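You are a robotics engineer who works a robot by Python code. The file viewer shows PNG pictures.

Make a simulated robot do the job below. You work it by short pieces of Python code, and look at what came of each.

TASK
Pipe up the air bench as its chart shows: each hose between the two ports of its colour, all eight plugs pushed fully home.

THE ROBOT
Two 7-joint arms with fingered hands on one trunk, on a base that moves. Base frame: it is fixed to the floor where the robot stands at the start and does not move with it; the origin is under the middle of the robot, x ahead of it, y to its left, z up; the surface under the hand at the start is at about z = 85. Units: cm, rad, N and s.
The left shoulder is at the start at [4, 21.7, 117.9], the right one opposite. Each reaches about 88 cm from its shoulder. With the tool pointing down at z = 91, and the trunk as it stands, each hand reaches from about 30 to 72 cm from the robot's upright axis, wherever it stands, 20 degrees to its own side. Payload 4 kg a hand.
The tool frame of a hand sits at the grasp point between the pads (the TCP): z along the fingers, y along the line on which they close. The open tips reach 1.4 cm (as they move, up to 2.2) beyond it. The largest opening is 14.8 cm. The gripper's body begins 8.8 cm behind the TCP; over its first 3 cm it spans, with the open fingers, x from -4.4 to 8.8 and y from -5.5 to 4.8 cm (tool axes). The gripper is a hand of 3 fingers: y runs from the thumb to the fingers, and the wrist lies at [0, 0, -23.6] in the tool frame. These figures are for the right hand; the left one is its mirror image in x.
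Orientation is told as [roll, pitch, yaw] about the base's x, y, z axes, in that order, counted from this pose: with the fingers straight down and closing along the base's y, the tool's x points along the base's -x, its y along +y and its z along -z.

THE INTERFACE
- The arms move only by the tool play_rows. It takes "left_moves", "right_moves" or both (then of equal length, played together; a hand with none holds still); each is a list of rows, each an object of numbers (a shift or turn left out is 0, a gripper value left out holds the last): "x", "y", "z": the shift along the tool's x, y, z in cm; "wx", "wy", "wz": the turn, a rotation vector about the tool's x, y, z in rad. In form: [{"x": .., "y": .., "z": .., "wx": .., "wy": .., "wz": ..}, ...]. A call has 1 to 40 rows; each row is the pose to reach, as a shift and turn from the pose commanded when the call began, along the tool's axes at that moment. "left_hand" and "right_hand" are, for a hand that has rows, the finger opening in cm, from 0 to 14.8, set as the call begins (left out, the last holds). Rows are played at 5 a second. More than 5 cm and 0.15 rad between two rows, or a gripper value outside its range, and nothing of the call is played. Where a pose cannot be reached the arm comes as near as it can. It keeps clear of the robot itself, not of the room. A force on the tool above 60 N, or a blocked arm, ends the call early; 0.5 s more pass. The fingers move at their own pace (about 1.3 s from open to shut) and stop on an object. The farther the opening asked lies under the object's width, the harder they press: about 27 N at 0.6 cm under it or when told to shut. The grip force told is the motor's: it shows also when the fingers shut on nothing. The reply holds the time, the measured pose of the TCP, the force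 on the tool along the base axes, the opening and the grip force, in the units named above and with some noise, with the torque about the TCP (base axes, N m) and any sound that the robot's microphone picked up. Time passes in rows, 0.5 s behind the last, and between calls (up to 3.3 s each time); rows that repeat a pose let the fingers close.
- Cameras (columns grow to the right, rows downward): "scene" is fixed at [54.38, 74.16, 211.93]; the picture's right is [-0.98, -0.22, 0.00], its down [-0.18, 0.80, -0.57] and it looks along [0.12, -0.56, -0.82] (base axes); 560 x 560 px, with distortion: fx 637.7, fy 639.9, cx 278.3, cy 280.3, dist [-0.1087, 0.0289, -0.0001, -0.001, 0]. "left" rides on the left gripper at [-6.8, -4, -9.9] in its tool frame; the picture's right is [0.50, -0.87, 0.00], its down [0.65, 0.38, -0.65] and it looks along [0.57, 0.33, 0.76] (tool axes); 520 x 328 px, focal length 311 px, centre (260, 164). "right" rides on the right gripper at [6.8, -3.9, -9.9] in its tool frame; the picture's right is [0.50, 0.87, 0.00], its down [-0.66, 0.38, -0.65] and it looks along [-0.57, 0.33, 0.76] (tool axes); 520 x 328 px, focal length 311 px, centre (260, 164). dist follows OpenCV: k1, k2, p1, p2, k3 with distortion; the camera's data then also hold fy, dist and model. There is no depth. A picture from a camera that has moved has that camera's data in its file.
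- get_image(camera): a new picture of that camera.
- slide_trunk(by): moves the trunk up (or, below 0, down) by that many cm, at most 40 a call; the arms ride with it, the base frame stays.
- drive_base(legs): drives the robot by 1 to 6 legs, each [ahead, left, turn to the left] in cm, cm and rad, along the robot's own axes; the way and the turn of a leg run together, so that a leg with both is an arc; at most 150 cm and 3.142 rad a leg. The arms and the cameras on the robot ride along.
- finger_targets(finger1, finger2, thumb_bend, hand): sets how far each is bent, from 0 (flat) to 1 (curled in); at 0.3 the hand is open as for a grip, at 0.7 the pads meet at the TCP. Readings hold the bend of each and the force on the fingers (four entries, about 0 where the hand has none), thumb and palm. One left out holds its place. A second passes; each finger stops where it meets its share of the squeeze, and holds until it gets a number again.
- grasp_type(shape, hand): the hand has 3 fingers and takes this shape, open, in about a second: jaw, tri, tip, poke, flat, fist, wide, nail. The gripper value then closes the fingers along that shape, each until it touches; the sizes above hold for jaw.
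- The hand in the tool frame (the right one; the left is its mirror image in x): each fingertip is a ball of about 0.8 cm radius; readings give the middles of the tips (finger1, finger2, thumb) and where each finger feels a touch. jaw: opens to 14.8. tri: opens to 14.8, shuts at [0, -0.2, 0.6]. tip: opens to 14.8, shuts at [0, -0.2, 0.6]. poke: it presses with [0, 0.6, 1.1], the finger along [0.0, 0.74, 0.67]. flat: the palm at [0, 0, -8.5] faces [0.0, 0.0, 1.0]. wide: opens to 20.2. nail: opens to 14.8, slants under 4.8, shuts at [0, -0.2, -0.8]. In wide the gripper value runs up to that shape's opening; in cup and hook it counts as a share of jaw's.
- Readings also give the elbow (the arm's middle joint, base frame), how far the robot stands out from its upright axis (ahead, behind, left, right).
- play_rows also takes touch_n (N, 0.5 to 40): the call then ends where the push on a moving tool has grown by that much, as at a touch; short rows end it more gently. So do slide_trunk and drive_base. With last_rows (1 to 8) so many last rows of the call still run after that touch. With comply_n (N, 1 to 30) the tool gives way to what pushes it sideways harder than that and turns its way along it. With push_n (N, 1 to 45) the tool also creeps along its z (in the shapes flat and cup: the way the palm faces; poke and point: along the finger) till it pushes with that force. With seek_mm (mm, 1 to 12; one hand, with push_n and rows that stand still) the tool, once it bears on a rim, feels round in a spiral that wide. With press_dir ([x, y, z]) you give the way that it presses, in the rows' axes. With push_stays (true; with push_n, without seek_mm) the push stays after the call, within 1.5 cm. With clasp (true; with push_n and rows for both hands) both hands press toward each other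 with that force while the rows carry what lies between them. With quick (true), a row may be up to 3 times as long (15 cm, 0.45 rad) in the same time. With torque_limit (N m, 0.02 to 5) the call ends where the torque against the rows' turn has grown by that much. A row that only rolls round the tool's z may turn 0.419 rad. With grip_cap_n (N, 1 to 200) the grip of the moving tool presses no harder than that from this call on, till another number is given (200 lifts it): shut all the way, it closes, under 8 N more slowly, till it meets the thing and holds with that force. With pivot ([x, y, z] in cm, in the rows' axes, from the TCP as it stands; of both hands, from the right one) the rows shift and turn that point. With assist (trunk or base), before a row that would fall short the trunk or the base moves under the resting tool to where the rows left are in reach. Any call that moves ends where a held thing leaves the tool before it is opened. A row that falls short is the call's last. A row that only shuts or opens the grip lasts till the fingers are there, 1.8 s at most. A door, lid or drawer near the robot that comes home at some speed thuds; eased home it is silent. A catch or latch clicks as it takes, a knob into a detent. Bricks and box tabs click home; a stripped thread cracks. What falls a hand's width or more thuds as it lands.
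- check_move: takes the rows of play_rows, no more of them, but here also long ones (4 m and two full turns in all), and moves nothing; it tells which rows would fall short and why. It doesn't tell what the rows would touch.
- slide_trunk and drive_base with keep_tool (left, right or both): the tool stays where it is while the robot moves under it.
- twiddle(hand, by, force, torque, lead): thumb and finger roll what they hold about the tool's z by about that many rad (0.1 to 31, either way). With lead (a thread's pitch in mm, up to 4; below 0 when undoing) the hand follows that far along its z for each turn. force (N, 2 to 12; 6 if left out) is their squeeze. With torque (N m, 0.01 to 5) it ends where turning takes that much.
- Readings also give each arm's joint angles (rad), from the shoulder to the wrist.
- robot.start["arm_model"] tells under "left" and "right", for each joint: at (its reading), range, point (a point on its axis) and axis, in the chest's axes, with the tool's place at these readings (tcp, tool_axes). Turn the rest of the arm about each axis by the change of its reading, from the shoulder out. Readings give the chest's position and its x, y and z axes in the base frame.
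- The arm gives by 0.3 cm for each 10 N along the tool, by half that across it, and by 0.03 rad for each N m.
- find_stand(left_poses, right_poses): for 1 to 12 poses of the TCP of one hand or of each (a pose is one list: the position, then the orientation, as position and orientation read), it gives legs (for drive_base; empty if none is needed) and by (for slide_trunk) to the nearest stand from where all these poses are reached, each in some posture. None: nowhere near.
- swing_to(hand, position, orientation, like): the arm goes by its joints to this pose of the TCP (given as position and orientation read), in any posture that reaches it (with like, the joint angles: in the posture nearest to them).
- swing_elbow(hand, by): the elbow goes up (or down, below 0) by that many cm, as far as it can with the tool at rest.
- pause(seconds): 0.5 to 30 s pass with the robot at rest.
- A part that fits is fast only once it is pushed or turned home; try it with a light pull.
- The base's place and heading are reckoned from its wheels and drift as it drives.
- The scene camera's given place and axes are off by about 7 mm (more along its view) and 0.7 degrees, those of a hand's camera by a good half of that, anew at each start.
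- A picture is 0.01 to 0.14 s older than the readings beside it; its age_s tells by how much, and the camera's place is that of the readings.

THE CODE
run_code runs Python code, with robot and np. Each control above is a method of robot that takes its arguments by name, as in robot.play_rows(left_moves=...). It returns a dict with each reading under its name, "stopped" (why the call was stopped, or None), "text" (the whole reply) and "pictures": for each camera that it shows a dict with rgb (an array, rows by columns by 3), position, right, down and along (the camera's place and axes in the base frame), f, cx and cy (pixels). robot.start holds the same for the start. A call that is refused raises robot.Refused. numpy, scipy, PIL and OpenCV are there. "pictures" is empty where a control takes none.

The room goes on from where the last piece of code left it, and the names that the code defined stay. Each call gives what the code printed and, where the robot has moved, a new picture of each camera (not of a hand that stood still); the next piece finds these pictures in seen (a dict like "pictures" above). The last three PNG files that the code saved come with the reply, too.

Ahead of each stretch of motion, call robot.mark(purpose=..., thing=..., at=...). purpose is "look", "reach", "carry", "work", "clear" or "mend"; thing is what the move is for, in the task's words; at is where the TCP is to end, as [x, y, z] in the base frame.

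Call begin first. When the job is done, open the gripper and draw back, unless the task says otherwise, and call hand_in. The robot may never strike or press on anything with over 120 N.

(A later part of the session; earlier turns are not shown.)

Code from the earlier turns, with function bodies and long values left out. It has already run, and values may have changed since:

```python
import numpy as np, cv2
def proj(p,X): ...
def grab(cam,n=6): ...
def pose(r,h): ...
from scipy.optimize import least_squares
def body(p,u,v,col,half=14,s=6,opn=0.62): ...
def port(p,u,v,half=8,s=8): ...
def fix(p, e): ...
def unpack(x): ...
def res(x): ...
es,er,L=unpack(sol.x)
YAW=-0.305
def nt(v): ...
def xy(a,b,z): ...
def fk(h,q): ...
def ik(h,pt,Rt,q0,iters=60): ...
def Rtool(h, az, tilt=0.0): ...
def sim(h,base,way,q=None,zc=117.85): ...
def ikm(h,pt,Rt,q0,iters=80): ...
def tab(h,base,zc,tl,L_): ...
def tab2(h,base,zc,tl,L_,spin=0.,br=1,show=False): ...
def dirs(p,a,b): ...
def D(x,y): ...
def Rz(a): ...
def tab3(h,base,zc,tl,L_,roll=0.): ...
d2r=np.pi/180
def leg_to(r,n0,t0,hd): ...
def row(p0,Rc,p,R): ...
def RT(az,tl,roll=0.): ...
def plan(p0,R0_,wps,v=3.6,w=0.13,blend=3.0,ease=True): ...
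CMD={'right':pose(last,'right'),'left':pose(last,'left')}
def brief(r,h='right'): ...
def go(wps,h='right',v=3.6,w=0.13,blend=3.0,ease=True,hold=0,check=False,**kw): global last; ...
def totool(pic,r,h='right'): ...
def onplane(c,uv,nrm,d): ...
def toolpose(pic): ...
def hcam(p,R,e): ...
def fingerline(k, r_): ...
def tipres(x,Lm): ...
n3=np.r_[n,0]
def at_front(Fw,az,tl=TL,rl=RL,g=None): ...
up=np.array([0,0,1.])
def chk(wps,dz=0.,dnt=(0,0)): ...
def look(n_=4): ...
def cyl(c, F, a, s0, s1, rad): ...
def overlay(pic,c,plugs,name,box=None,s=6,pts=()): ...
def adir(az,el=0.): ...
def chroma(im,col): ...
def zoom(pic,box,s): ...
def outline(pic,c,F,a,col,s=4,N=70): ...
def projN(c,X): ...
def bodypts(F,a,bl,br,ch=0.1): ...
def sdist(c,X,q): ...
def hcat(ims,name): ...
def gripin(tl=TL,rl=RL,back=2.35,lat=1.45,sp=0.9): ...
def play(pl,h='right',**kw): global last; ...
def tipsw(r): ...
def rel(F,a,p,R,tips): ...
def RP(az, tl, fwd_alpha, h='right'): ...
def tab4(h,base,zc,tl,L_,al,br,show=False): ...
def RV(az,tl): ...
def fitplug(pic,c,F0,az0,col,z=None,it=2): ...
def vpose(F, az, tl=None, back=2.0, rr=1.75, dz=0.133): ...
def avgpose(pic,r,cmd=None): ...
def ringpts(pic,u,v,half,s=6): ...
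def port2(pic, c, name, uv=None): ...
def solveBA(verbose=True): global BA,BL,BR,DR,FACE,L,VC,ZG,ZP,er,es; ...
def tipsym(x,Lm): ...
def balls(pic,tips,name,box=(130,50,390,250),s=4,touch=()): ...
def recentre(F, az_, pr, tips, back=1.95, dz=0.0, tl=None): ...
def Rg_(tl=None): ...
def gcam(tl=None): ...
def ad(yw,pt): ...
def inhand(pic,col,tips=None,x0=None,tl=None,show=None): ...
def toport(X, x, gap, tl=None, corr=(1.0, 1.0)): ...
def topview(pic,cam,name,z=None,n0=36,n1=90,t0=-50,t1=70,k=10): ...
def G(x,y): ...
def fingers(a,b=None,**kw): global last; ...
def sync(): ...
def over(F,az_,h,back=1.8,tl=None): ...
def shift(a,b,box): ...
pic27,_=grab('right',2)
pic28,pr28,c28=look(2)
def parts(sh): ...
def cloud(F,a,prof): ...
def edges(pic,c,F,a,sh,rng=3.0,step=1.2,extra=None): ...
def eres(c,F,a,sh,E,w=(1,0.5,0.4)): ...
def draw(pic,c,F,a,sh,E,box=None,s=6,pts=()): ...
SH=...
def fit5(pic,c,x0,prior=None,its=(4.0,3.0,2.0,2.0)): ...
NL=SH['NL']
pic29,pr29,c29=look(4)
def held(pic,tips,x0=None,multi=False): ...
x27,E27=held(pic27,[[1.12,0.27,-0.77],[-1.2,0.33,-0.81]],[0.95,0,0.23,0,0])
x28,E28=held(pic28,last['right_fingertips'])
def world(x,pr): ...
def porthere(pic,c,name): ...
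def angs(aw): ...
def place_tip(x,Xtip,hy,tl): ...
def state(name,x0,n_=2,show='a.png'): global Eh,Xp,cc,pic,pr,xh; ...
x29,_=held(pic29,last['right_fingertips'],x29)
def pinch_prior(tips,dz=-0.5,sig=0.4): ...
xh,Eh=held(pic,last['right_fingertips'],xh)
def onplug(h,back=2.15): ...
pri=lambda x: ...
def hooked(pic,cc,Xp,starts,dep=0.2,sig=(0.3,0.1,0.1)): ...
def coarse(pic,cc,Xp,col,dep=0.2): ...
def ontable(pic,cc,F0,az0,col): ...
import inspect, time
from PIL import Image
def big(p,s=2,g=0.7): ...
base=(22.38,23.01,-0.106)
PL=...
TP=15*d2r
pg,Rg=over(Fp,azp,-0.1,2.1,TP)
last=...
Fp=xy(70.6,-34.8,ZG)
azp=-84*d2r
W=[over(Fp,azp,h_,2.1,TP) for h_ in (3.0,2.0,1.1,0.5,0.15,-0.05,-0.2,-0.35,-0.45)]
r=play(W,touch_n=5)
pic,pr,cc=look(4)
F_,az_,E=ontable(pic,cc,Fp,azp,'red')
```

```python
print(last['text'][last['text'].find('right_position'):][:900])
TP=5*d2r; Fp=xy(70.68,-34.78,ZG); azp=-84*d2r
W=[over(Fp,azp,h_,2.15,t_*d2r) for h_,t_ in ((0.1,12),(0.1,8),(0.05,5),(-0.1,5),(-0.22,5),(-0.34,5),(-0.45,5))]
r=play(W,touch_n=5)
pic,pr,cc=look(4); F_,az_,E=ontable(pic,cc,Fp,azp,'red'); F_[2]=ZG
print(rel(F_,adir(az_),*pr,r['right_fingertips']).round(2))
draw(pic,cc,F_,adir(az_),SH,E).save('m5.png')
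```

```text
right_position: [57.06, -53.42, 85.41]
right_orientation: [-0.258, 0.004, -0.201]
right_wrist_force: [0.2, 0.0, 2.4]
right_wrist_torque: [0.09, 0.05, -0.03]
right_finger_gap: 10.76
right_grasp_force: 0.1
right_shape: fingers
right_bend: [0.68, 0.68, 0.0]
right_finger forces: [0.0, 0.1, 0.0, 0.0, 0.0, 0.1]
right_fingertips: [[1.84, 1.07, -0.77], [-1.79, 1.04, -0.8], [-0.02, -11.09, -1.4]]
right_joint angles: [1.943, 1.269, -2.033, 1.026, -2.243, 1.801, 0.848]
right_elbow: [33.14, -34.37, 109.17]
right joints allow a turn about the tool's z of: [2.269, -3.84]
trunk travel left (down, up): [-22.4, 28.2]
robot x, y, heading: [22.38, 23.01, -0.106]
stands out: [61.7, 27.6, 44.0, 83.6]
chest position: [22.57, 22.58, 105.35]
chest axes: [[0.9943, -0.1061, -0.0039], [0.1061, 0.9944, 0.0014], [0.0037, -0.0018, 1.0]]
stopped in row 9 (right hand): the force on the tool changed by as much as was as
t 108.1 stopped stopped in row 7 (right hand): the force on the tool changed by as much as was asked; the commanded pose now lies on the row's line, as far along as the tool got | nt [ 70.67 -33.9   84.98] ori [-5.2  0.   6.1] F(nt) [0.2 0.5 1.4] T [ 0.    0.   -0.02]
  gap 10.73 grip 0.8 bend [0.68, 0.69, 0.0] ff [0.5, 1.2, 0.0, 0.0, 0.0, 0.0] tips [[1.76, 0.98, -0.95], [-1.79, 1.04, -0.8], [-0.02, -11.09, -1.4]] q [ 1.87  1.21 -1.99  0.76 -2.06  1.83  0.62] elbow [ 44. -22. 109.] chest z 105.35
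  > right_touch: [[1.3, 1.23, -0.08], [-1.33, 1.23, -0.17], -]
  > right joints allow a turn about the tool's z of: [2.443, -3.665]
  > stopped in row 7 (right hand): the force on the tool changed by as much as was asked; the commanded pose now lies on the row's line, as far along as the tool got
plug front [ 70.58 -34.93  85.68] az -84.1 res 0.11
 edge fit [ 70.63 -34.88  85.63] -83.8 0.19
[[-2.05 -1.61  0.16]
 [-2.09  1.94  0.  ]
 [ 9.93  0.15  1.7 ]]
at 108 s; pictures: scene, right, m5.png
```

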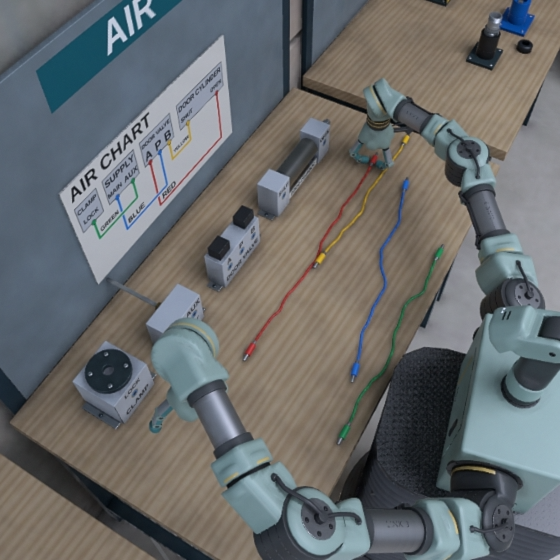

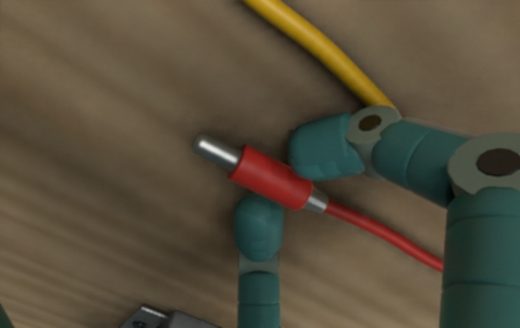

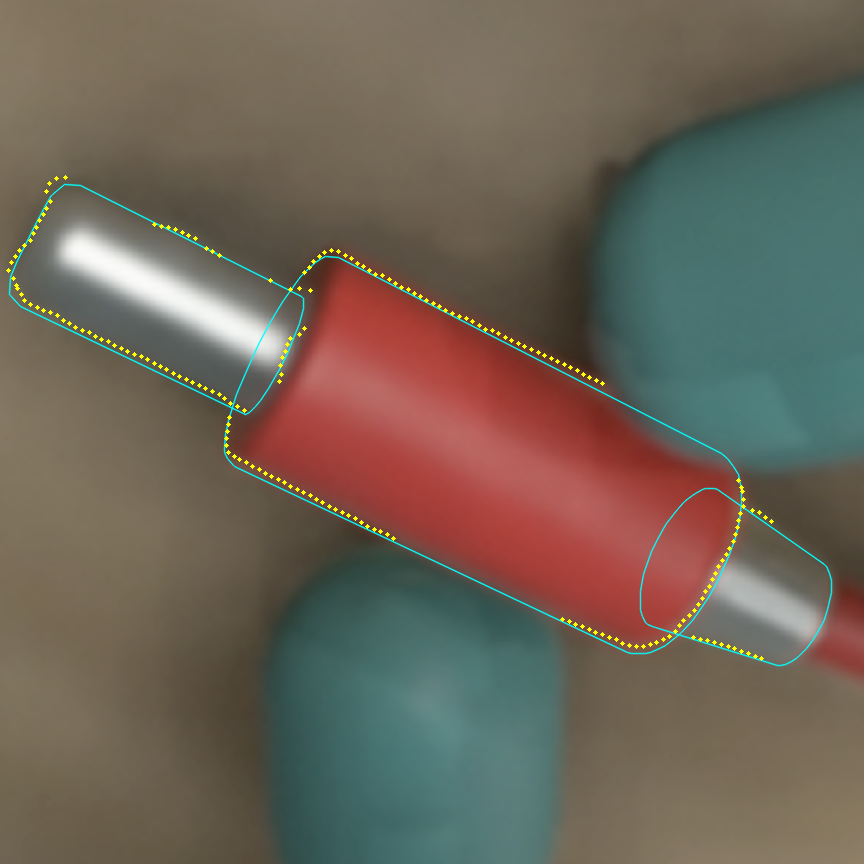

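```python
r=fingers(0.86)
pic,pr,cc=look(4); F_,az_,E=ontable(pic,cc,Fp,azp,'red'); F_[2]=ZG
print(rel(F_,adir(az_),*pr,r['right_fingertips']).round(2))
picG,prG,rG=pic,pr,r
TL=5*d2r; x_,E=held(pic,r['right_fingertips']); Fw,aw=world(x_,pr); print(nt(Fw).round(2),angs(aw).round(1)); TL=30*d2r
draw(pic,cc,Fw,aw,SH,E).save('m6.png')
```

```text
t 109.4 stopped None | nt [ 70.65 -33.59  85.66] ori [-5.1 -0.3  6.2] F(nt) [-1.1  3.6 13.8] T [ 0.1   0.03 -0.01]
  gap 10.19 grip 16.4 bend [0.71, 0.71, 0.0] ff [17.0, 16.5, 0.0, 0.1, 0.0, 0.0] tips [[1.13, 0.58, -0.24], [-1.23, 0.45, -0.14], [-0.02, -11.09, -1.4]] q [ 1.88  1.2  -1.99  0.76 -2.06  1.84  0.61] elbow [ 44. -21. 109.] chest z 105.34
  > right_mean force: [0.2, 2.21, 8.57]
  > right_touch: [[0.58, 0.6, 0.19], [-0.74, 0.65, 0.2], -]
plug front [ 70.79 -34.97  85.68] az -83.1 res 0.23
 edge fit [ 70.81 -34.94  85.66] -83.0 0.23
[[-2.   -1.14  0.16]
 [-1.83  1.22  0.09]
 [ 9.53 -0.15  2.36]]
 good 48 front [ 1.45 -1.39  1.68] yaw,pitch [-26.8  23.2] tip [ 2.7  -2.03  2.28] pinch behind 3.03 off [ 0.25  0.09 -0.42]
 good 41 front [ 1.38 -1.64  1.99] yaw,pitch [-31.5  27.2] tip [ 2.54 -2.35  2.69] pinch behind 3.31 off [ 0.3   0.08 -0.42]
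 good 36 front [ 1.23 -0.99  1.64] yaw,pitch [-17.   31.5] tip [ 2.48 -1.38  2.44] pinch behind 2.74 off [ 0.23  0.18 -0.28]
[ 69.39 -35.15  87.34] [-110.7   23.1]
at 109 s; pictures: scene, right, m6.png
```

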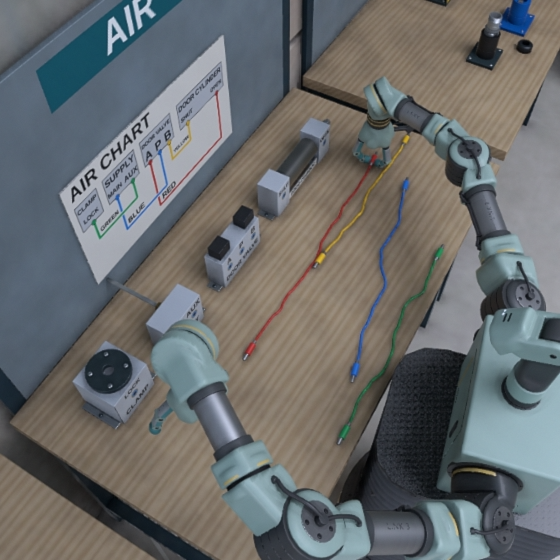

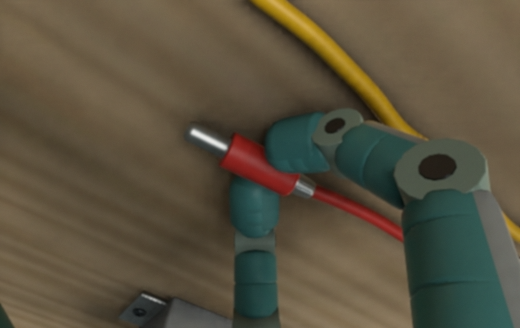

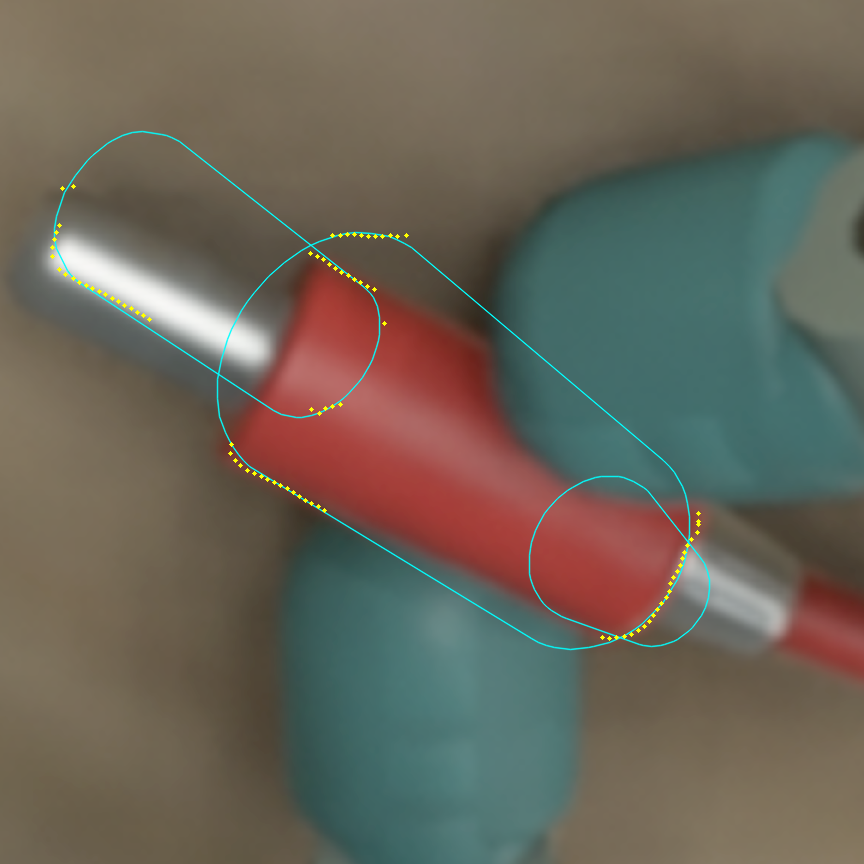

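```python
ct=hcam(np.zeros(3),np.eye(3),er)
pic2,pr2,cc2=look(6)
a_=balls(pic2,last['right_fingertips'][:2],'x',box=(170,90,370,260),s=5)
b_=Image.fromarray(np.clip(255*(zoom(pic2,(170,90,370,260),5)/255.)**0.6,0,255).astype(np.uint8))
hcat([a_,b_],'m7.png'); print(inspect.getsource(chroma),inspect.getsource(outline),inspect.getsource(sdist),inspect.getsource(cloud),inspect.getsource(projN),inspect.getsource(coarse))
```

```text
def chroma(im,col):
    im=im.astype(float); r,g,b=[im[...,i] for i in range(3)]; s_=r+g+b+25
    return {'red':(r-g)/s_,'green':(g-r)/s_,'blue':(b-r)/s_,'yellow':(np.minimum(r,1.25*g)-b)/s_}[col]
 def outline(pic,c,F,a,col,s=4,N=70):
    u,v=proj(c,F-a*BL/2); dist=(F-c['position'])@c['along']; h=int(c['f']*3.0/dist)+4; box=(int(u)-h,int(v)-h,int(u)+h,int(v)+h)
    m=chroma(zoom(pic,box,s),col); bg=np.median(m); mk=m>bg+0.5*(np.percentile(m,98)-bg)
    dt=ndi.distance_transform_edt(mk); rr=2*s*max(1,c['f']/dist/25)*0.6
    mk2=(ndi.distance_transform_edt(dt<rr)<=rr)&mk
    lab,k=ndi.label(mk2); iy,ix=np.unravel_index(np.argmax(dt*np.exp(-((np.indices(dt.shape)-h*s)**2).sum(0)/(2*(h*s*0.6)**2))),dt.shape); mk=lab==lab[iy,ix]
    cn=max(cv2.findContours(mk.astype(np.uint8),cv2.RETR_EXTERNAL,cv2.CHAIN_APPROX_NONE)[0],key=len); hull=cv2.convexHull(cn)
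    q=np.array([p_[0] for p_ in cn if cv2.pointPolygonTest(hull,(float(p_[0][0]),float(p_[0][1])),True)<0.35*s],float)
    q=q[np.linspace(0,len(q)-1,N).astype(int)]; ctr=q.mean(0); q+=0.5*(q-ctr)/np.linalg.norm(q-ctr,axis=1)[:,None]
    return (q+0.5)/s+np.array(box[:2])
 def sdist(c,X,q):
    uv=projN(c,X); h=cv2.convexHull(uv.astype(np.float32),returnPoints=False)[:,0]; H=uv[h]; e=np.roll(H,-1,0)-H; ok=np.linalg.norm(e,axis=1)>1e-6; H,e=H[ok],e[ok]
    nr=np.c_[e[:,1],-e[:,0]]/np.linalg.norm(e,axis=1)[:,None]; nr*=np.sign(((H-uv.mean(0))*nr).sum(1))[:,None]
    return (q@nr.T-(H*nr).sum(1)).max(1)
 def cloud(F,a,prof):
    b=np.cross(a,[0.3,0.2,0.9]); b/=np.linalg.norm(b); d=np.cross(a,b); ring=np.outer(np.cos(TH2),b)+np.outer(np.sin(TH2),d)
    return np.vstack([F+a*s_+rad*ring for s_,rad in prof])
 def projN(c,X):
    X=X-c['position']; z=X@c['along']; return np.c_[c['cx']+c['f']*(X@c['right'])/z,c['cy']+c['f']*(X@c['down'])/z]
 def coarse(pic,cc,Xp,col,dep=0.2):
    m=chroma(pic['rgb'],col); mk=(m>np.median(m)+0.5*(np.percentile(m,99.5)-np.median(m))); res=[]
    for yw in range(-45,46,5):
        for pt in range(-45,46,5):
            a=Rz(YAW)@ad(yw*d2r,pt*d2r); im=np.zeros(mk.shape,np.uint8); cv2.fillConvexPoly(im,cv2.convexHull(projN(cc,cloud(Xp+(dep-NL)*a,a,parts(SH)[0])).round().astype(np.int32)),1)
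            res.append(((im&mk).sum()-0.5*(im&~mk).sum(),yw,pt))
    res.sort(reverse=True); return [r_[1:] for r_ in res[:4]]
at 109 s; pictures: m7.png
```

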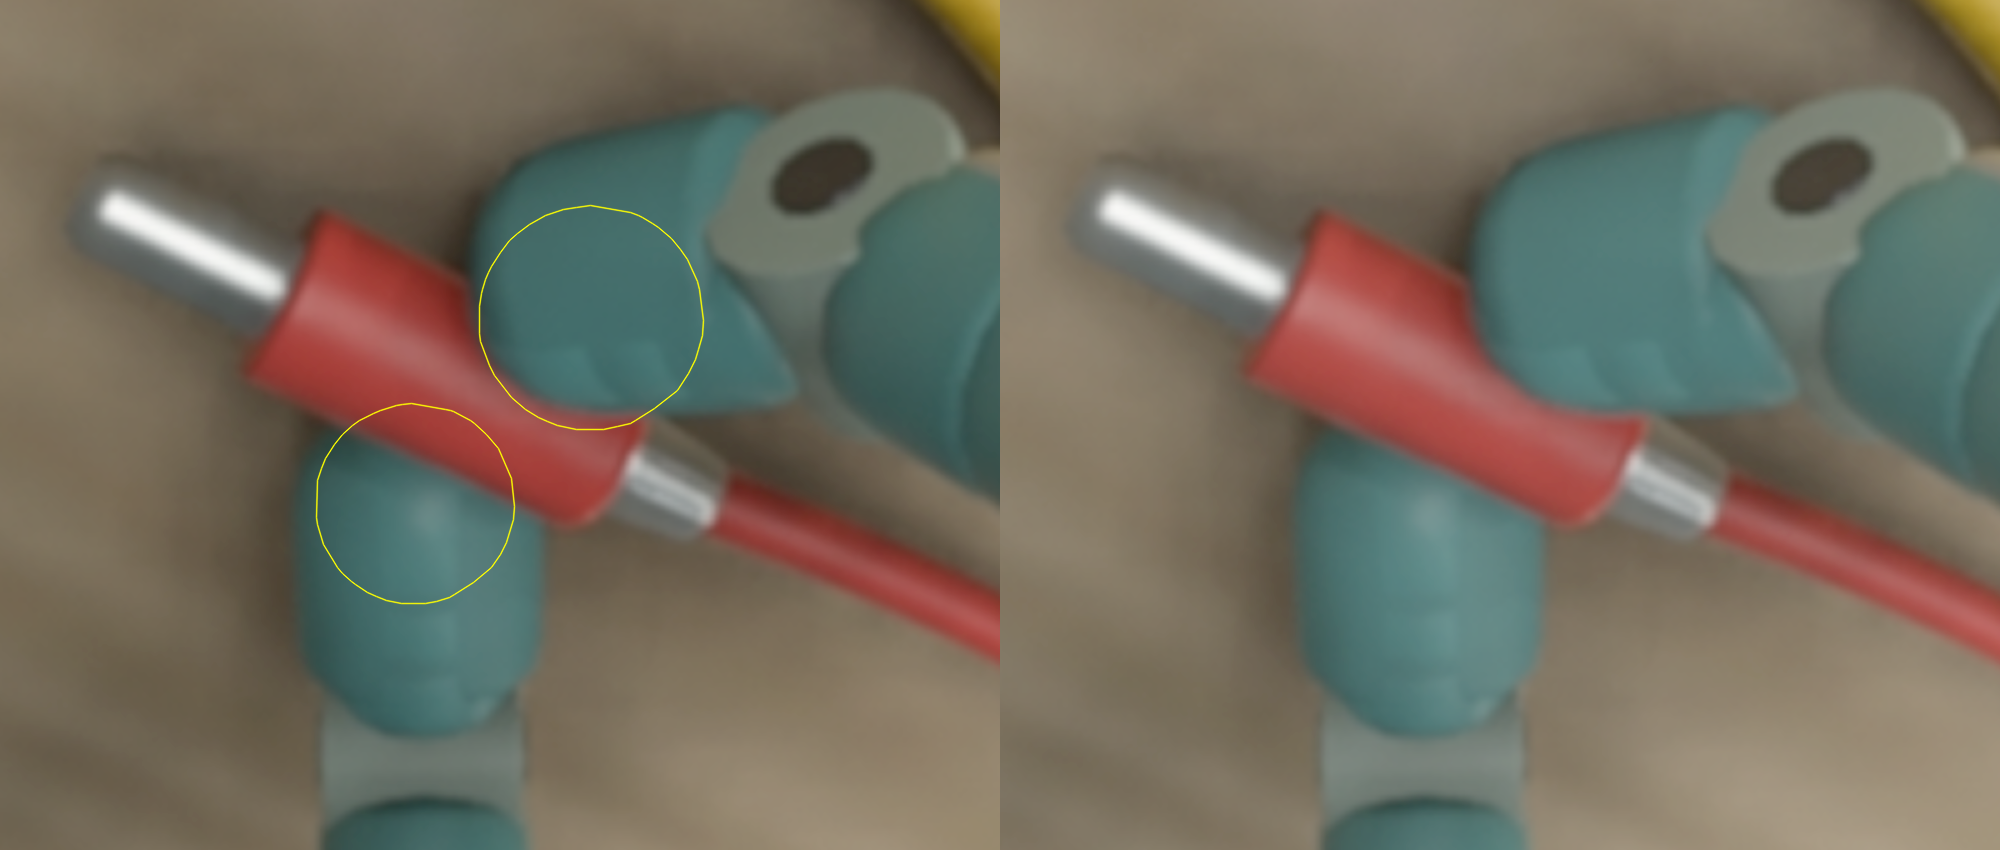

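```python
def tealmask(im):
    im=im.astype(float); r_,g_,b_=[im[...,i] for i in range(3)]
    return (g_>1.15*r_+3)&(b_>1.1*r_+3)&(b_<1.25*g_)&(g_<1.3*b_)
def bodyedge(pic,c,X,col,s=3,N=90,size=4.2):
    u,v=proj(c,X); sc_=c['f']/((X-c['position'])@c['along']); h=int(sc_*size); box=(max(0,int(u)-h),max(0,int(v)-h),min(520,int(u)+h),min(328,int(v)+h))
    im=zoom(pic,box,s); te=tealmask(im); m=chroma(im,col); bg=np.median(m[~te]); m=np.where(te,bg,m)
    yy,xx=np.indices(m.shape); d2=((xx/s+box[0]-u)**2+(yy/s+box[1]-v)**2)/sc_**2
    hi=np.percentile(m[d2<2.5],92); mk=(m>bg+0.5*(hi-bg)).astype(np.uint8)
    k=int(sc_*s*0.33)*2+1; op=cv2.morphologyEx(mk,cv2.MORPH_OPEN,cv2.getStructuringElement(cv2.MORPH_ELLIPSE,(k,k)))
    nl,lab=cv2.connectedComponents(op); sco=[np.exp(-d2[lab==i]/4).sum() for i in range(1,nl)]; core=(lab==1+int(np.argmax(sco))).astype(np.uint8)
    k2=int(sc_*s*0.22)*2+1; mk&=cv2.dilate(core,cv2.getStructuringElement(cv2.MORPH_ELLIPSE,(k2,k2)))
    cn=max(cv2.findContours(mk,cv2.RETR_EXTERNAL,cv2.CHAIN_APPROX_NONE)[0],key=len); hull=cv2.convexHull(cn); hm=np.zeros_like(mk); cv2.fillConvexPoly(hm,hull,1)
    dh=cv2.distanceTransform(hm,cv2.DIST_L2,3); dt=cv2.distanceTransform(1-cv2.morphologyEx(te.astype(np.uint8),cv2.MORPH_OPEN,np.ones((2*s+1,2*s+1),np.uint8)),cv2.DIST_L2,3)
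    q=cn[:,0]; q=q[(dh[q[:,1],q[:,0]]<0.6*s+1)&(dt[q[:,1],q[:,0]]>3.0*s)].astype(float)
    q=q[np.linspace(0,len(q)-1,N).astype(int)]; ctr=q.mean(0); q+=0.5*(q-ctr)/np.linalg.norm(q-ctr,axis=1)[:,None]
    return (q+0.5)/s+np.array(box[:2])
def tomid(tips): return Rg_()@np.mean(np.array(tips)[:2],0)
def inpinch(x,m):
    a=ad(*x[3:]); l=np.cross(up,a); l/=np.linalg.norm(l); d=m-x[:3]; return np.array([-d@a,d@l,d@np.cross(a,l)])   # s behind front, tips left of axis, tips above axis
def held2(pic,tips,col,s0=2.0,starts=((0,0),(0,25),(0,-25)),sig=(0.35,0.07,0.25),h0=0.2,verbose=True):
    t0=time.time(); m=tomid(tips); cg=gcam(); q=bodyedge(pic,cg,m+np.array([s0-1.4,0,-h0]),col); pf=parts(SH)[0]
    pri=lambda x:(inpinch(x,m)-np.array([s0,0.03,h0]))/np.array(sig); out=[]
    for yw,pt in starts:
        x0=[*(m+s0*ad(yw*d2r,pt*d2r)-h0*up),yw*d2r,pt*d2r]
        so_=least_squares(lambda x:np.r_[0.5*np.arcsinh(sdist(cg,cloud(x[:3],ad(*x[3:]),pf),q)/0.5)/0.6,pri(x)],x0,max_nfev=20); out.append((so_.cost,so_.x))
    out.sort(key=lambda o_:o_[0]); x=x1=out[0][1]
    for rg_ in (3.,2.):
        E=edges(pic,cg,x[:3],ad(*x[3:]),SH,rng=rg_,step=1.8)
        so_=least_squares(lambda x:np.r_[0.3*np.arcsinh(eres(cg,x[:3],ad(*x[3:]),SH,E)/0.3)/0.6,pri(x)],x,max_nfev=12); x=so_.x
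    if verbose: print(' costs',[(round(c_,1),(x_[3:]/d2r).round().tolist()) for c_,x_ in out],'\n body: tip',(x1[:3]+NL*ad(*x1[3:])).round(2),(x1[3:]/d2r).round(1),inpinch(x1,m).round(2),'\n edge: tip',(x[:3]+NL*ad(*x[3:])).round(2),(x[3:]/d2r).round(1),'pinch s,l,h',inpinch(x,m).round(2),'cost',round(so_.cost,1),'sec',round(time.time()-t0,2))
    return x,E,q
x_,E,q_=held2(pic2,last['right_fingertips'],'red'); Fw,aw=world(x_,pr2); print(nt(Fw).round(2),angs(aw).round(1))
ims=[draw(pic2,cc2,Fw,aw,SH,E,s=4)]
for p_ in (pic27,pic28,pic29):
    x_,E,q_=held2(p_,[[1.3,0.75,-0.6],[-1.3,0.75,-0.6]],'red',sig=(.5,.3,.5)); ims.append(draw(p_,gcam(),x_[:3],ad(*x_[3:]),SH,E,s=4))
hcat(ims[:2],'m8.png'); hcat(ims[2:],'m9.png')
```

```text
costs [(np.float64(17.2), [6.0, 19.0]), (np.float64(18.0), [-0.0, 26.0]), (np.float64(18.0), [-0.0, 27.0])] 
 body: tip [2.75 0.37 0.82] [ 6.  19.2] [1.9  0.02 0.23] 
 edge: tip [2.66 0.17 1.05] [ 1.8 23.8] pinch s,l,h [ 1.86 -0.02  0.25] cost 12.8 sec 0.9
[ 70.9  -34.87  85.53] [-82.1  -1.1]
 costs [(np.float64(84.7), [-1.0, 7.0]), (np.float64(84.7), [-1.0, 7.0]), (np.float64(127.7), [-42.0, 61.0])] 
 body: tip [2.57 0.1  0.37] [-1.5  6.9] [ 1.99 -0.19  0.2 ] 
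 edge: tip [ 2.52 -0.05  0.5 ] [-1.7  4.5] pinch s,l,h [ 1.95 -0.06 -0.08] cost 7.7 sec 0.91
 costs [(np.float64(95.4), [-15.0, 36.0]), (np.float64(96.1), [-16.0, 41.0]), (np.float64(96.6), [-18.0, 42.0])] 
 body: tip [ 1.73 -1.03  2.22] [-14.9  36.3] [2.   0.31 0.02] 
 edge: tip [ 1.55 -1.19  2.48] [-20.   41.2] pinch s,l,h [2.08 0.27 0.06] cost 10.6 sec 0.88
 costs [(np.float64(89.6), [-24.0, 46.0]), (np.float64(90.3), [-35.0, 55.0]), (np.float64(90.7), [-7.0, 6.0])] 
 body: tip [ 1.38 -1.43  2.73] [-23.7  46.4] [2.21 0.37 0.18] 
 edge: tip [ 1.57 -1.21  2.35] [-22.6  42.7] pinch s,l,h [2.02 0.15 0.27] cost 10.9 sec 0.9
at 109 s; pictures: m8.png, m9.png
```

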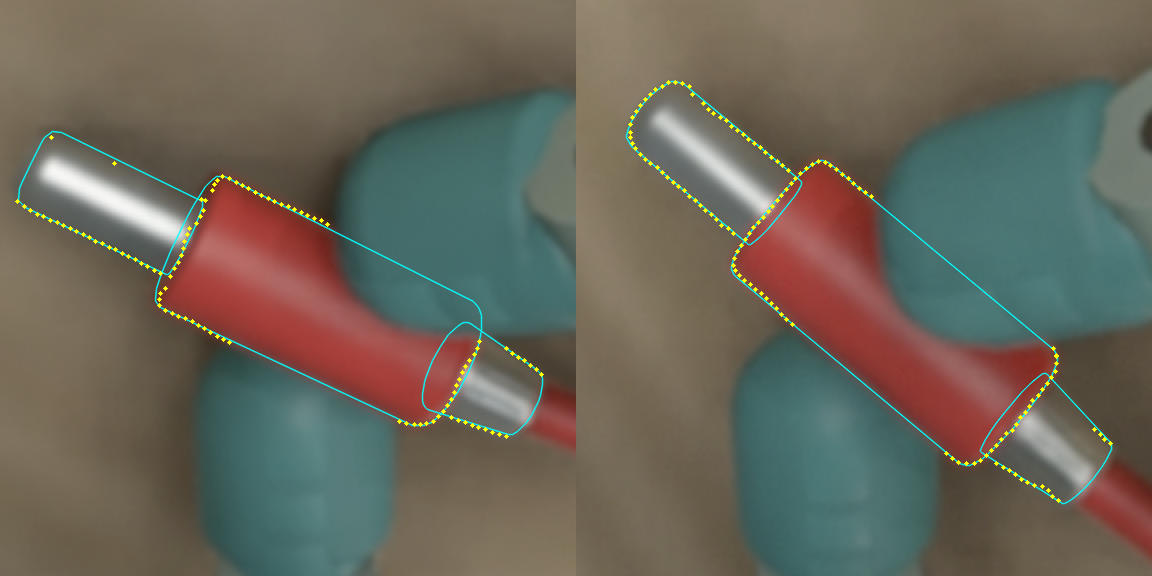

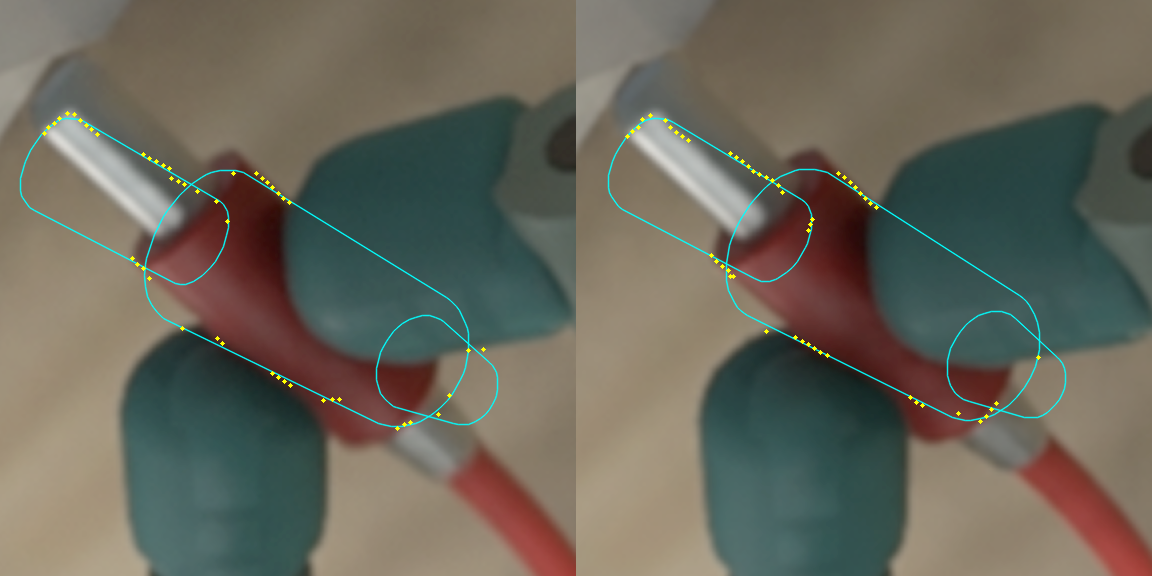

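```python
ims=[]
for p_ in (pic27,pic28):
    m=tomid([[1.3,0.75,-0.6],[-1.3,0.75,-0.6]]); q_=bodyedge(p_,gcam(),m+np.array([0.6,0,-0.2]),'red')
    box=(170,90,330,230); im=np.clip(255*(zoom(p_,box,4)/255.)**0.7,0,255).astype(np.uint8)
    for a_ in q_: cv2.circle(im,tuple(((a_-box[:2])*4).astype(int).tolist()),2,(255,255,0),-1)
    ims.append(Image.fromarray(im))
ch=chroma(zoom(pic28,box,4),'red'); ims.append(Image.fromarray(np.clip((ch+0.1)*500,0,255).astype(np.uint8)).convert('RGB'))
hcat(ims,'m8.png')
```

```text
at 109 s; pictures: m8.png
```

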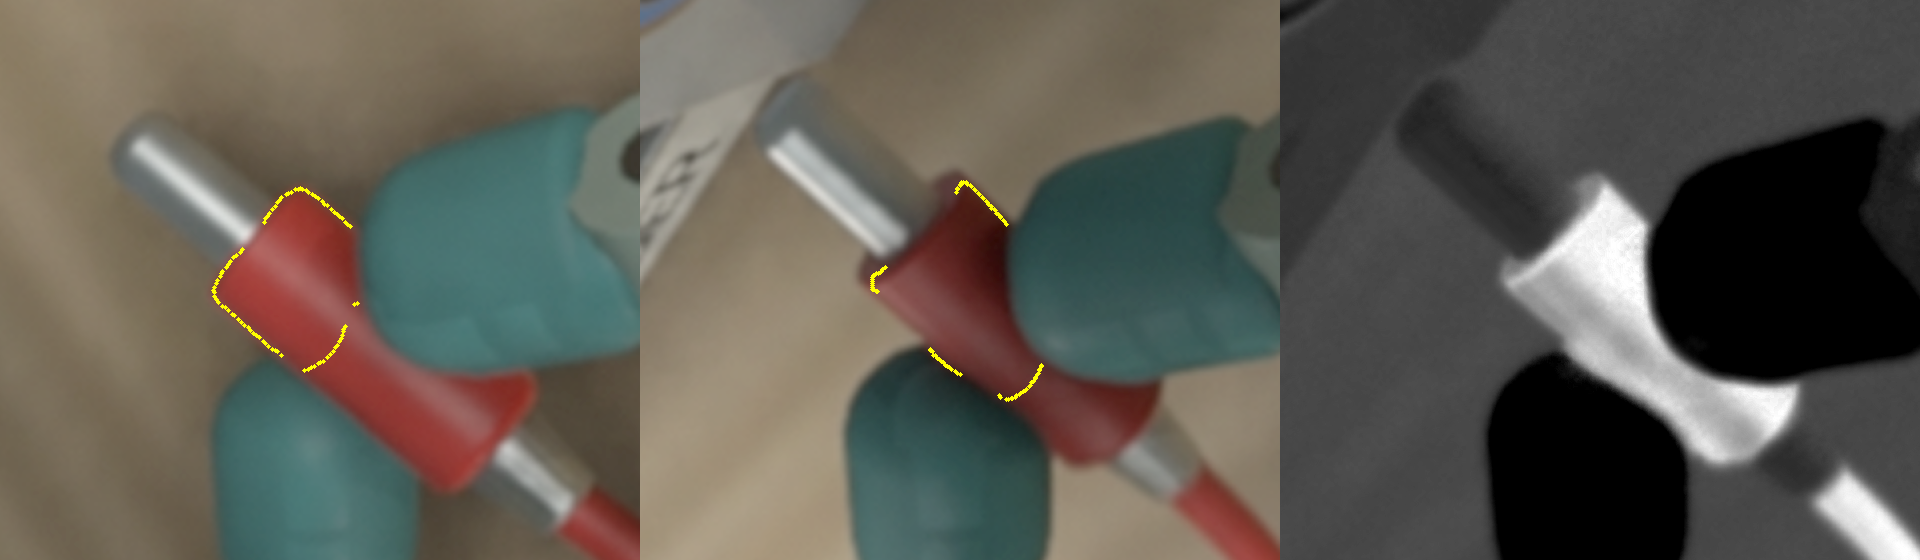

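```python
def bodyedge(pic,c,X,col,s=3,N=90,size=4.2,thr=0.35):
    u,v=proj(c,X); sc_=c['f']/((X-c['position'])@c['along']); h=int(sc_*size); box=(max(0,int(u)-h),max(0,int(v)-h),min(520,int(u)+h),min(328,int(v)+h))
    im=zoom(pic,box,s); te=tealmask(im); m=chroma(im,col); bg=np.median(m[~te]); m=np.where(te,bg,m)
    yy,xx=np.ogrid[:m.shape[0],:m.shape[1]]; d2=((xx/s+box[0]-u)**2+(yy/s+box[1]-v)**2)/sc_**2
    hi=np.percentile(m[d2<2.5],88); mk=(m>bg+thr*(hi-bg)).astype(np.uint8)
    k=int(sc_*s*0.07)*2+1; mk=cv2.morphologyEx(mk,cv2.MORPH_OPEN,cv2.getStructuringElement(cv2.MORPH_ELLIPSE,(k,k)))
    nl,lab=cv2.connectedComponents(mk); w_=np.bincount(lab.ravel(),np.exp(-d2/2).ravel(),nl); w_[0]=0; ar=np.bincount(lab.ravel(),minlength=nl)
    keep=[i for i in range(1,nl) if i==np.argmax(w_) or (w_[i]>0.15*w_.max() and w_[i]/ar[i]>0.35)]; mk=np.isin(lab,keep).astype(np.uint8)
    cn=np.vstack(cv2.findContours(mk,cv2.RETR_EXTERNAL,cv2.CHAIN_APPROX_NONE)[0]); hull=cv2.convexHull(cn); hm=np.zeros_like(mk); cv2.fillConvexPoly(hm,hull,1)
    dh=cv2.distanceTransform(hm,cv2.DIST_L2,3); dt=cv2.distanceTransform(1-cv2.morphologyEx(te.astype(np.uint8),cv2.MORPH_OPEN,np.ones((2*s+1,2*s+1),np.uint8)),cv2.DIST_L2,3)
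    q=cn[:,0]; q=q[(dh[q[:,1],q[:,0]]<1.2*s+1)&(dt[q[:,1],q[:,0]]>3.0*s)].astype(float)
    q=q[np.linspace(0,len(q)-1,N).astype(int)]; ctr=q.mean(0); q+=0.5*(q-ctr)/np.linalg.norm(q-ctr,axis=1)[:,None]
    return (q+0.5)/s+np.array(box[:2])
x_,E,q_=held2(pic2,last['right_fingertips'],'red'); Fw,aw=world(x_,pr2); print(nt(Fw).round(2),angs(aw).round(1))
ims=[]
for p_ in (pic27,pic28,pic29):
    x_,E,q_=held2(p_,[[1.3,0.75,-0.6],[-1.3,0.75,-0.6]],'red',sig=(.5,.3,.5),starts=((0,0),(-15,25))); ims.append(draw(p_,gcam(),x_[:3],ad(*x_[3:]),SH,E,s=4))
hcat(ims,'m9.png'); print(np.round(x27,2),np.round(x28,2),np.round(x29,2))
```

```text
costs [(np.float64(29.3), [-9.0, 34.0]), (np.float64(32.6), [5.0, 19.0]), (np.float64(32.6), [5.0, 19.0])] 
 body: tip [ 2.33 -0.44  1.76] [-9.  34.4] [1.92 0.03 0.12] 
 edge: tip [2.59 0.01 1.26] [-1.1 27.2] pinch s,l,h [ 1.87 -0.02  0.23] cost 10.8 sec 0.65
[ 70.81 -34.9   85.66] [-84.7   2.3]
 costs [(np.float64(14.6), [-1.0, 3.0]), (np.float64(14.6), [-1.0, 3.0])] 
 body: tip [ 2.51 -0.11  0.54] [-1.5  3.4] [ 1.95  0.02 -0.19] 
 edge: tip [ 2.51 -0.05  0.5 ] [-1.8  4.5] pinch s,l,h [ 1.95 -0.06 -0.08] cost 8.2 sec 0.47
 costs [(np.float64(19.7), [-19.0, 22.0]), (np.float64(19.7), [-19.0, 22.0])] 
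 body: tip [ 2.25 -0.7   0.99] [-18.7  22.4] [ 1.8  -0.37  0.46] 
 edge: tip [ 2.28 -0.85  1.18] [-18.8  21.6] pinch s,l,h [ 1.95 -0.23  0.27] cost 10.5 sec 0.49
 costs [(np.float64(15.9), [-21.0, 25.0]), (np.float64(15.9), [-21.0, 25.0])] 
 body: tip [ 2.26 -0.84  1.06] [-21.1  24.5] [ 1.85 -0.37  0.54] 
 edge: tip [ 2.25 -0.98  1.24] [-21.7  24.7] pinch s,l,h [ 1.96 -0.27  0.4 ] cost 8.4 sec 0.51
[ 1.02 -0.02  0.37 -0.03  0.08] [ 0.96 -0.41  0.61 -0.33  0.38] [ 0.97 -0.46  0.59 -0.37  0.43]
at 109 s; pictures: m9.png
```

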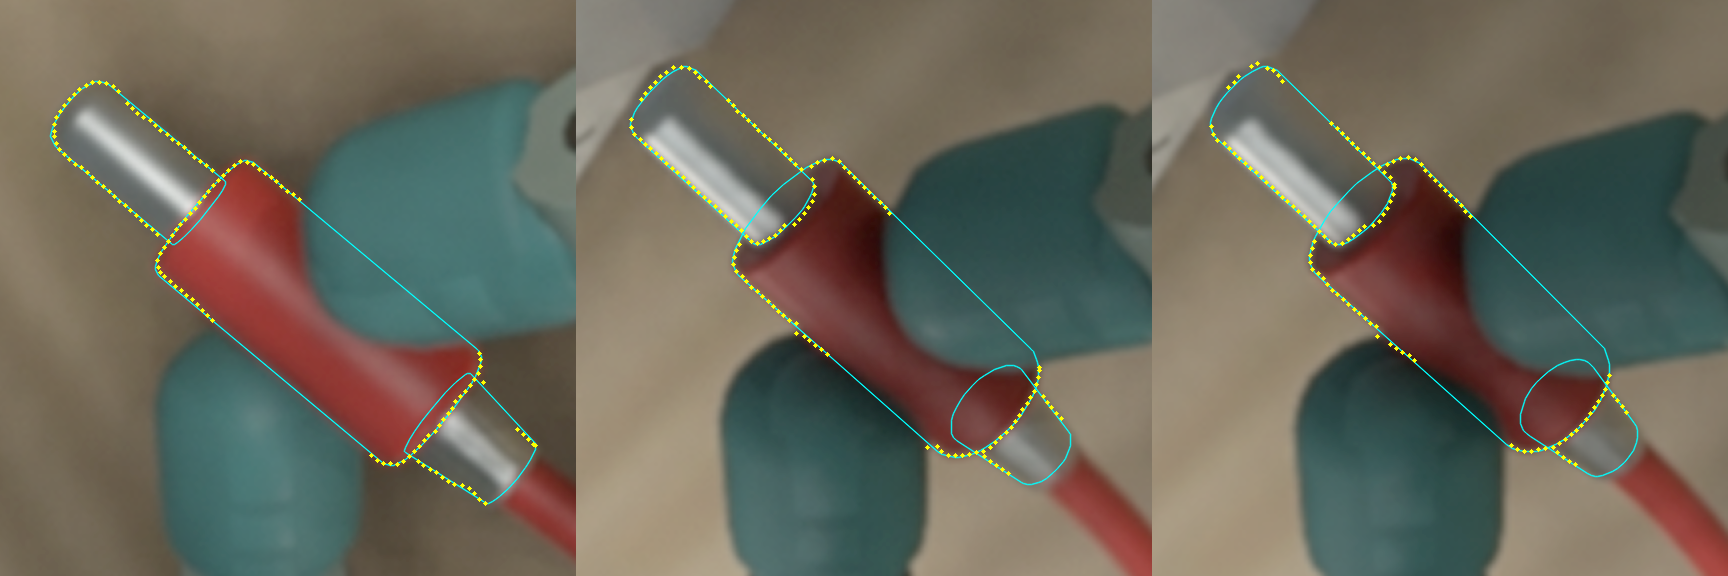

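```python
robot.mark(purpose='carry',thing='red hose, right plug to CYLINDER OPEN',at=(L['OPEN']-4*n3).round(1).tolist())
r=fingers(0.80); sync()
p0,R0c=CMD['right']
r=go([(p0+np.array([0,0,2.2]),R0c)],v=0.7)
LOG=[]
for k in range(3):
    pic,rr=grab('right',1); x_,E,q_=held2(pic,r['right_fingertips'],'red',s0=1.9,starts=((0,25),)); LOG.append((pic,x_)); print(rr.get('time_s'))
draw(pic,gcam(),x_[:3],ad(*x_[3:]),SH,E,s=5).save('m8.png')
```

```text
t 110.3 stopped None | nt [ 70.7  -33.41  85.87] ori [-5.  -0.4  6.2] F(nt) [-1.5  5.9 17.8] T [0.09 0.02 0.  ]
  gap 10.05 grip 19.7 bend [0.7, 0.71, 0.0] ff [20.1, 19.0, 0.1, 0.0, 0.0, 0.1] tips [[1.2, 0.34, -0.04], [-1.15, 0.21, 0.03], [-0.02, -11.09, -1.4]] q [ 1.89  1.2  -1.99  0.76 -2.06  1.84  0.61] elbow [ 44. -21. 109.] chest z 105.27
  > right_mean force: [-0.37, 4.69, 16.58]
  > right_touch: [[0.72, 0.35, 0.34], [-0.61, 0.31, 0.46], -]
t 111.9 stopped None | nt [ 70.76 -33.96  87.29] ori [-5.3  0.1  6. ] F(nt) [ 0.5 -0.9 -0.5] T [ 0.    0.   -0.03]
  gap 9.96 grip 6.0 bend [0.69, 0.69, 0.0] ff [6.1, 6.5, 0.1, 0.1, 0.0, 0.0] tips [[1.22, 0.15, 0.41], [-1.16, 0.27, 0.41], [-0.02, -11.09, -1.4]] q [ 1.94  1.2  -2.01  0.75 -2.1   1.89  0.58] elbow [ 44. -21. 110.] chest z 105.44
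  > right_touch: [[0.71, 0.22, 0.72], [-0.62, 0.16, 0.57], -]
  > right joints allow a turn about the tool's z of: [2.443, -3.491]
 costs [(np.float64(30.0), [3.0, 20.0])] 
 body: tip [3.35 0.08 0.46] [ 2.7 19.6] [1.91 0.05 0.24] 
 edge: tip [3.39 0.18 0.34] [ 4.6 17. ] pinch s,l,h [1.93 0.06 0.22] cost 12.1 sec 0.44
None
 costs [(np.float64(28.2), [3.0, 20.0])] 
 body: tip [3.35 0.08 0.47] [ 2.7 19.6] [1.92 0.05 0.24] 
 edge: tip [3.36 0.12 0.43] [ 2.4 20.1] pinch s,l,h [ 1.91 -0.01  0.31] cost 13.5 sec 0.44
None
 costs [(np.float64(29.0), [3.0, 20.0])] 
 body: tip [3.34 0.08 0.49] [ 2.9 19.7] [1.92 0.06 0.23] 
 edge: tip [3.36 0.14 0.39] [ 2.8 19.6] pinch s,l,h [ 1.9  -0.01  0.32] cost 13.0 sec 0.42
None
at 112 s; pictures: scene, right, m8.png
```

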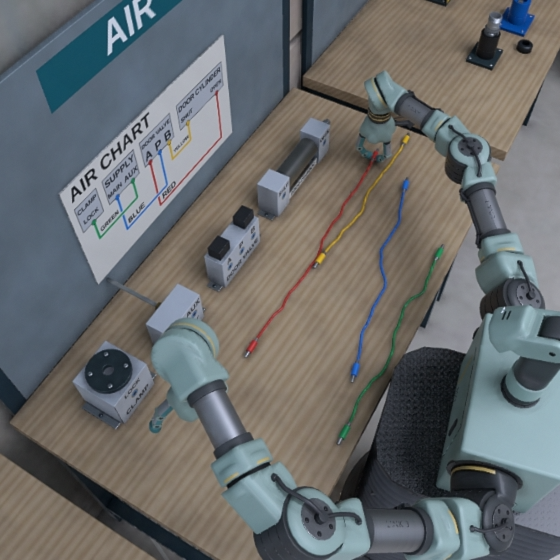

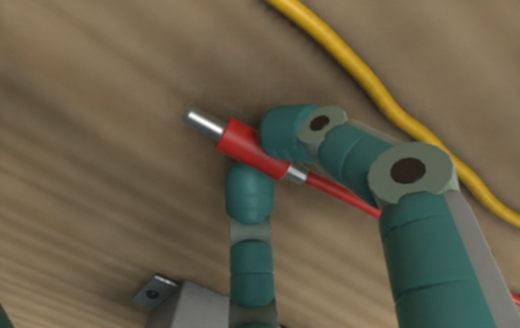

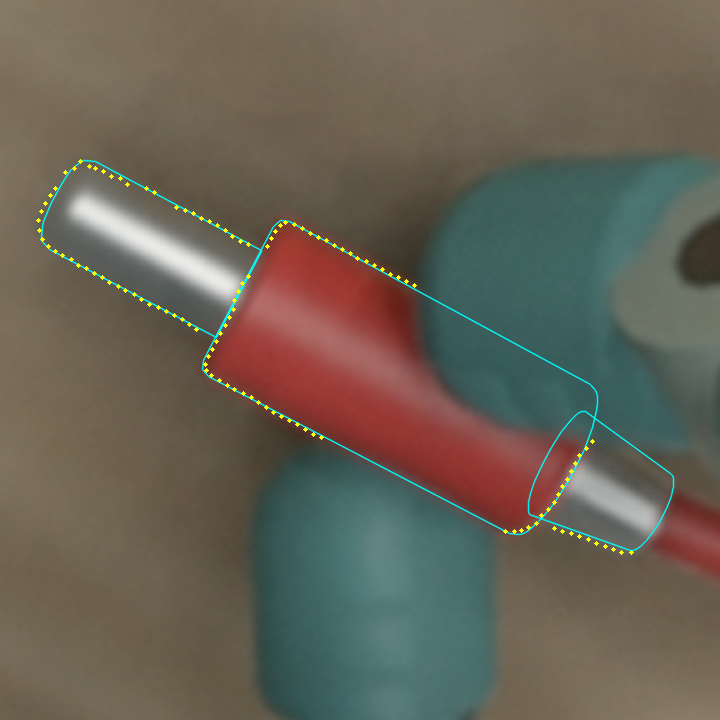

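```python
def atpinch(P_,az_,tl_,mid):
    R=RV(az_*d2r,tl_*d2r); return xy(*P_)-R@mid,R
def st2(name,col,s0=1.9,starts=((0,20),(-18,25)),n_=2,show='m8.png',sig=(0.35,0.07,0.25)):
    global pic,pr,cc,xh,Eh,Fw,aw,tipw,pinw
    pic,pr,cc=look(n_); xh,Eh,q_=held2(pic,last['right_fingertips'],col,s0=s0,starts=starts,h0=0.25,sig=sig)
    Fw,aw=world(xh,pr); tipw=Fw+NL*aw; pinw=pr[0]+pr[1]@np.mean(np.array(last['right_fingertips'])[:2],0)
    print('tip-port (n,t,z)',nt(tipw-L[name]).round(2),'plug yaw,pitch',angs(aw).round(1),'pinch-port',nt(pinw-L[name]).round(2))
    if show: draw(pic,cc,Fw,aw,SH,Eh,pts=[L[name]],box=(130,50,360,230),s=4).save(show)
pic,rr=grab('right',1); x_,E,q_=held2(pic,last['right_fingertips'],'red',s0=1.9,starts=((0,25),))
mid=np.mean(np.array(last['right_fingertips'])[:2],0); m=tomid(last['right_fingertips'])
if inpinch(x_,m)[2]<0.55:
    xp=np.r_[m+1.9*ad(-14*d2r,23*d2r)-0.25*up,-14*d2r,23*d2r]
    r=go([atpinch((73.5,-32.5,90.0),-50,25,mid),atpinch((77.8,-30.0,89.8),-5,30,mid),place_tip(xp,L['OPEN']-1.2*n3,10*d2r,30*d2r)],w=0.135,blend=2.0)
    st2('OPEN','red')
    try: Xp=porthere(pic,cc,'OPEN')
    except Exception as e: print('port',e)
```

```text
costs [(np.float64(27.8), [3.0, 20.0])] 
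 body: tip [3.36 0.11 0.42] [ 2.7 19.5] [1.91 0.01 0.29] 
 edge: tip [3.35 0.12 0.42] [ 2.7 19.5] pinch s,l,h [1.91 0.01 0.28] cost 15.9 sec 0.46
t 115.4 stopped None | nt [ 78.68 -28.41  88.85] ori [-29.6  -0.1  99.8] F(nt) [-0.2  0.5 -0.6] T [-0.02  0.02 -0.03]
  gap 10.02 grip 5.8 bend [0.7, 0.7, 0.0] ff [5.7, 6.1, 0.1, 0.1, 0.0, 0.0] tips [[0.93, 0.35, 0.38], [-1.11, 0.05, 0.28], [-0.02, -11.09, -1.4]] q [ 1.9   1.35 -1.87  1.05 -1.74  1.33 -0.69] elbow [ 40. -24. 108.] chest z 105.44
  > right_touch: [[0.48, 0.26, 0.65], [-0.63, 0.25, 0.87], -]
  > right joints allow a turn about the tool's z of: [3.665, -2.269]
 costs [(np.float64(33.7), [-11.0, 11.0]), (np.float64(47.4), [-14.0, 15.0])] 
 body: tip [ 3.53 -0.53 -0.51] [-10.6  11. ] [ 1.97 -0.04  0.8 ] 
 edge: tip [ 3.54 -0.56 -0.52] [-11.2  10.7] pinch s,l,h [ 1.99 -0.06  0.8 ] cost 18.4 sec 0.62
tip-port (n,t,z) [-0.97 -0.16 -2.11] plug yaw,pitch [-1.3 10.3] pinch-port [-4.58 -0.13 -1.96]
OPEN seen [ 83.25 -28.15  90.45] map [ 83.28 -28.24  90.39] ring 0.78
at 115 s; pictures: scene, right, m8.png
```

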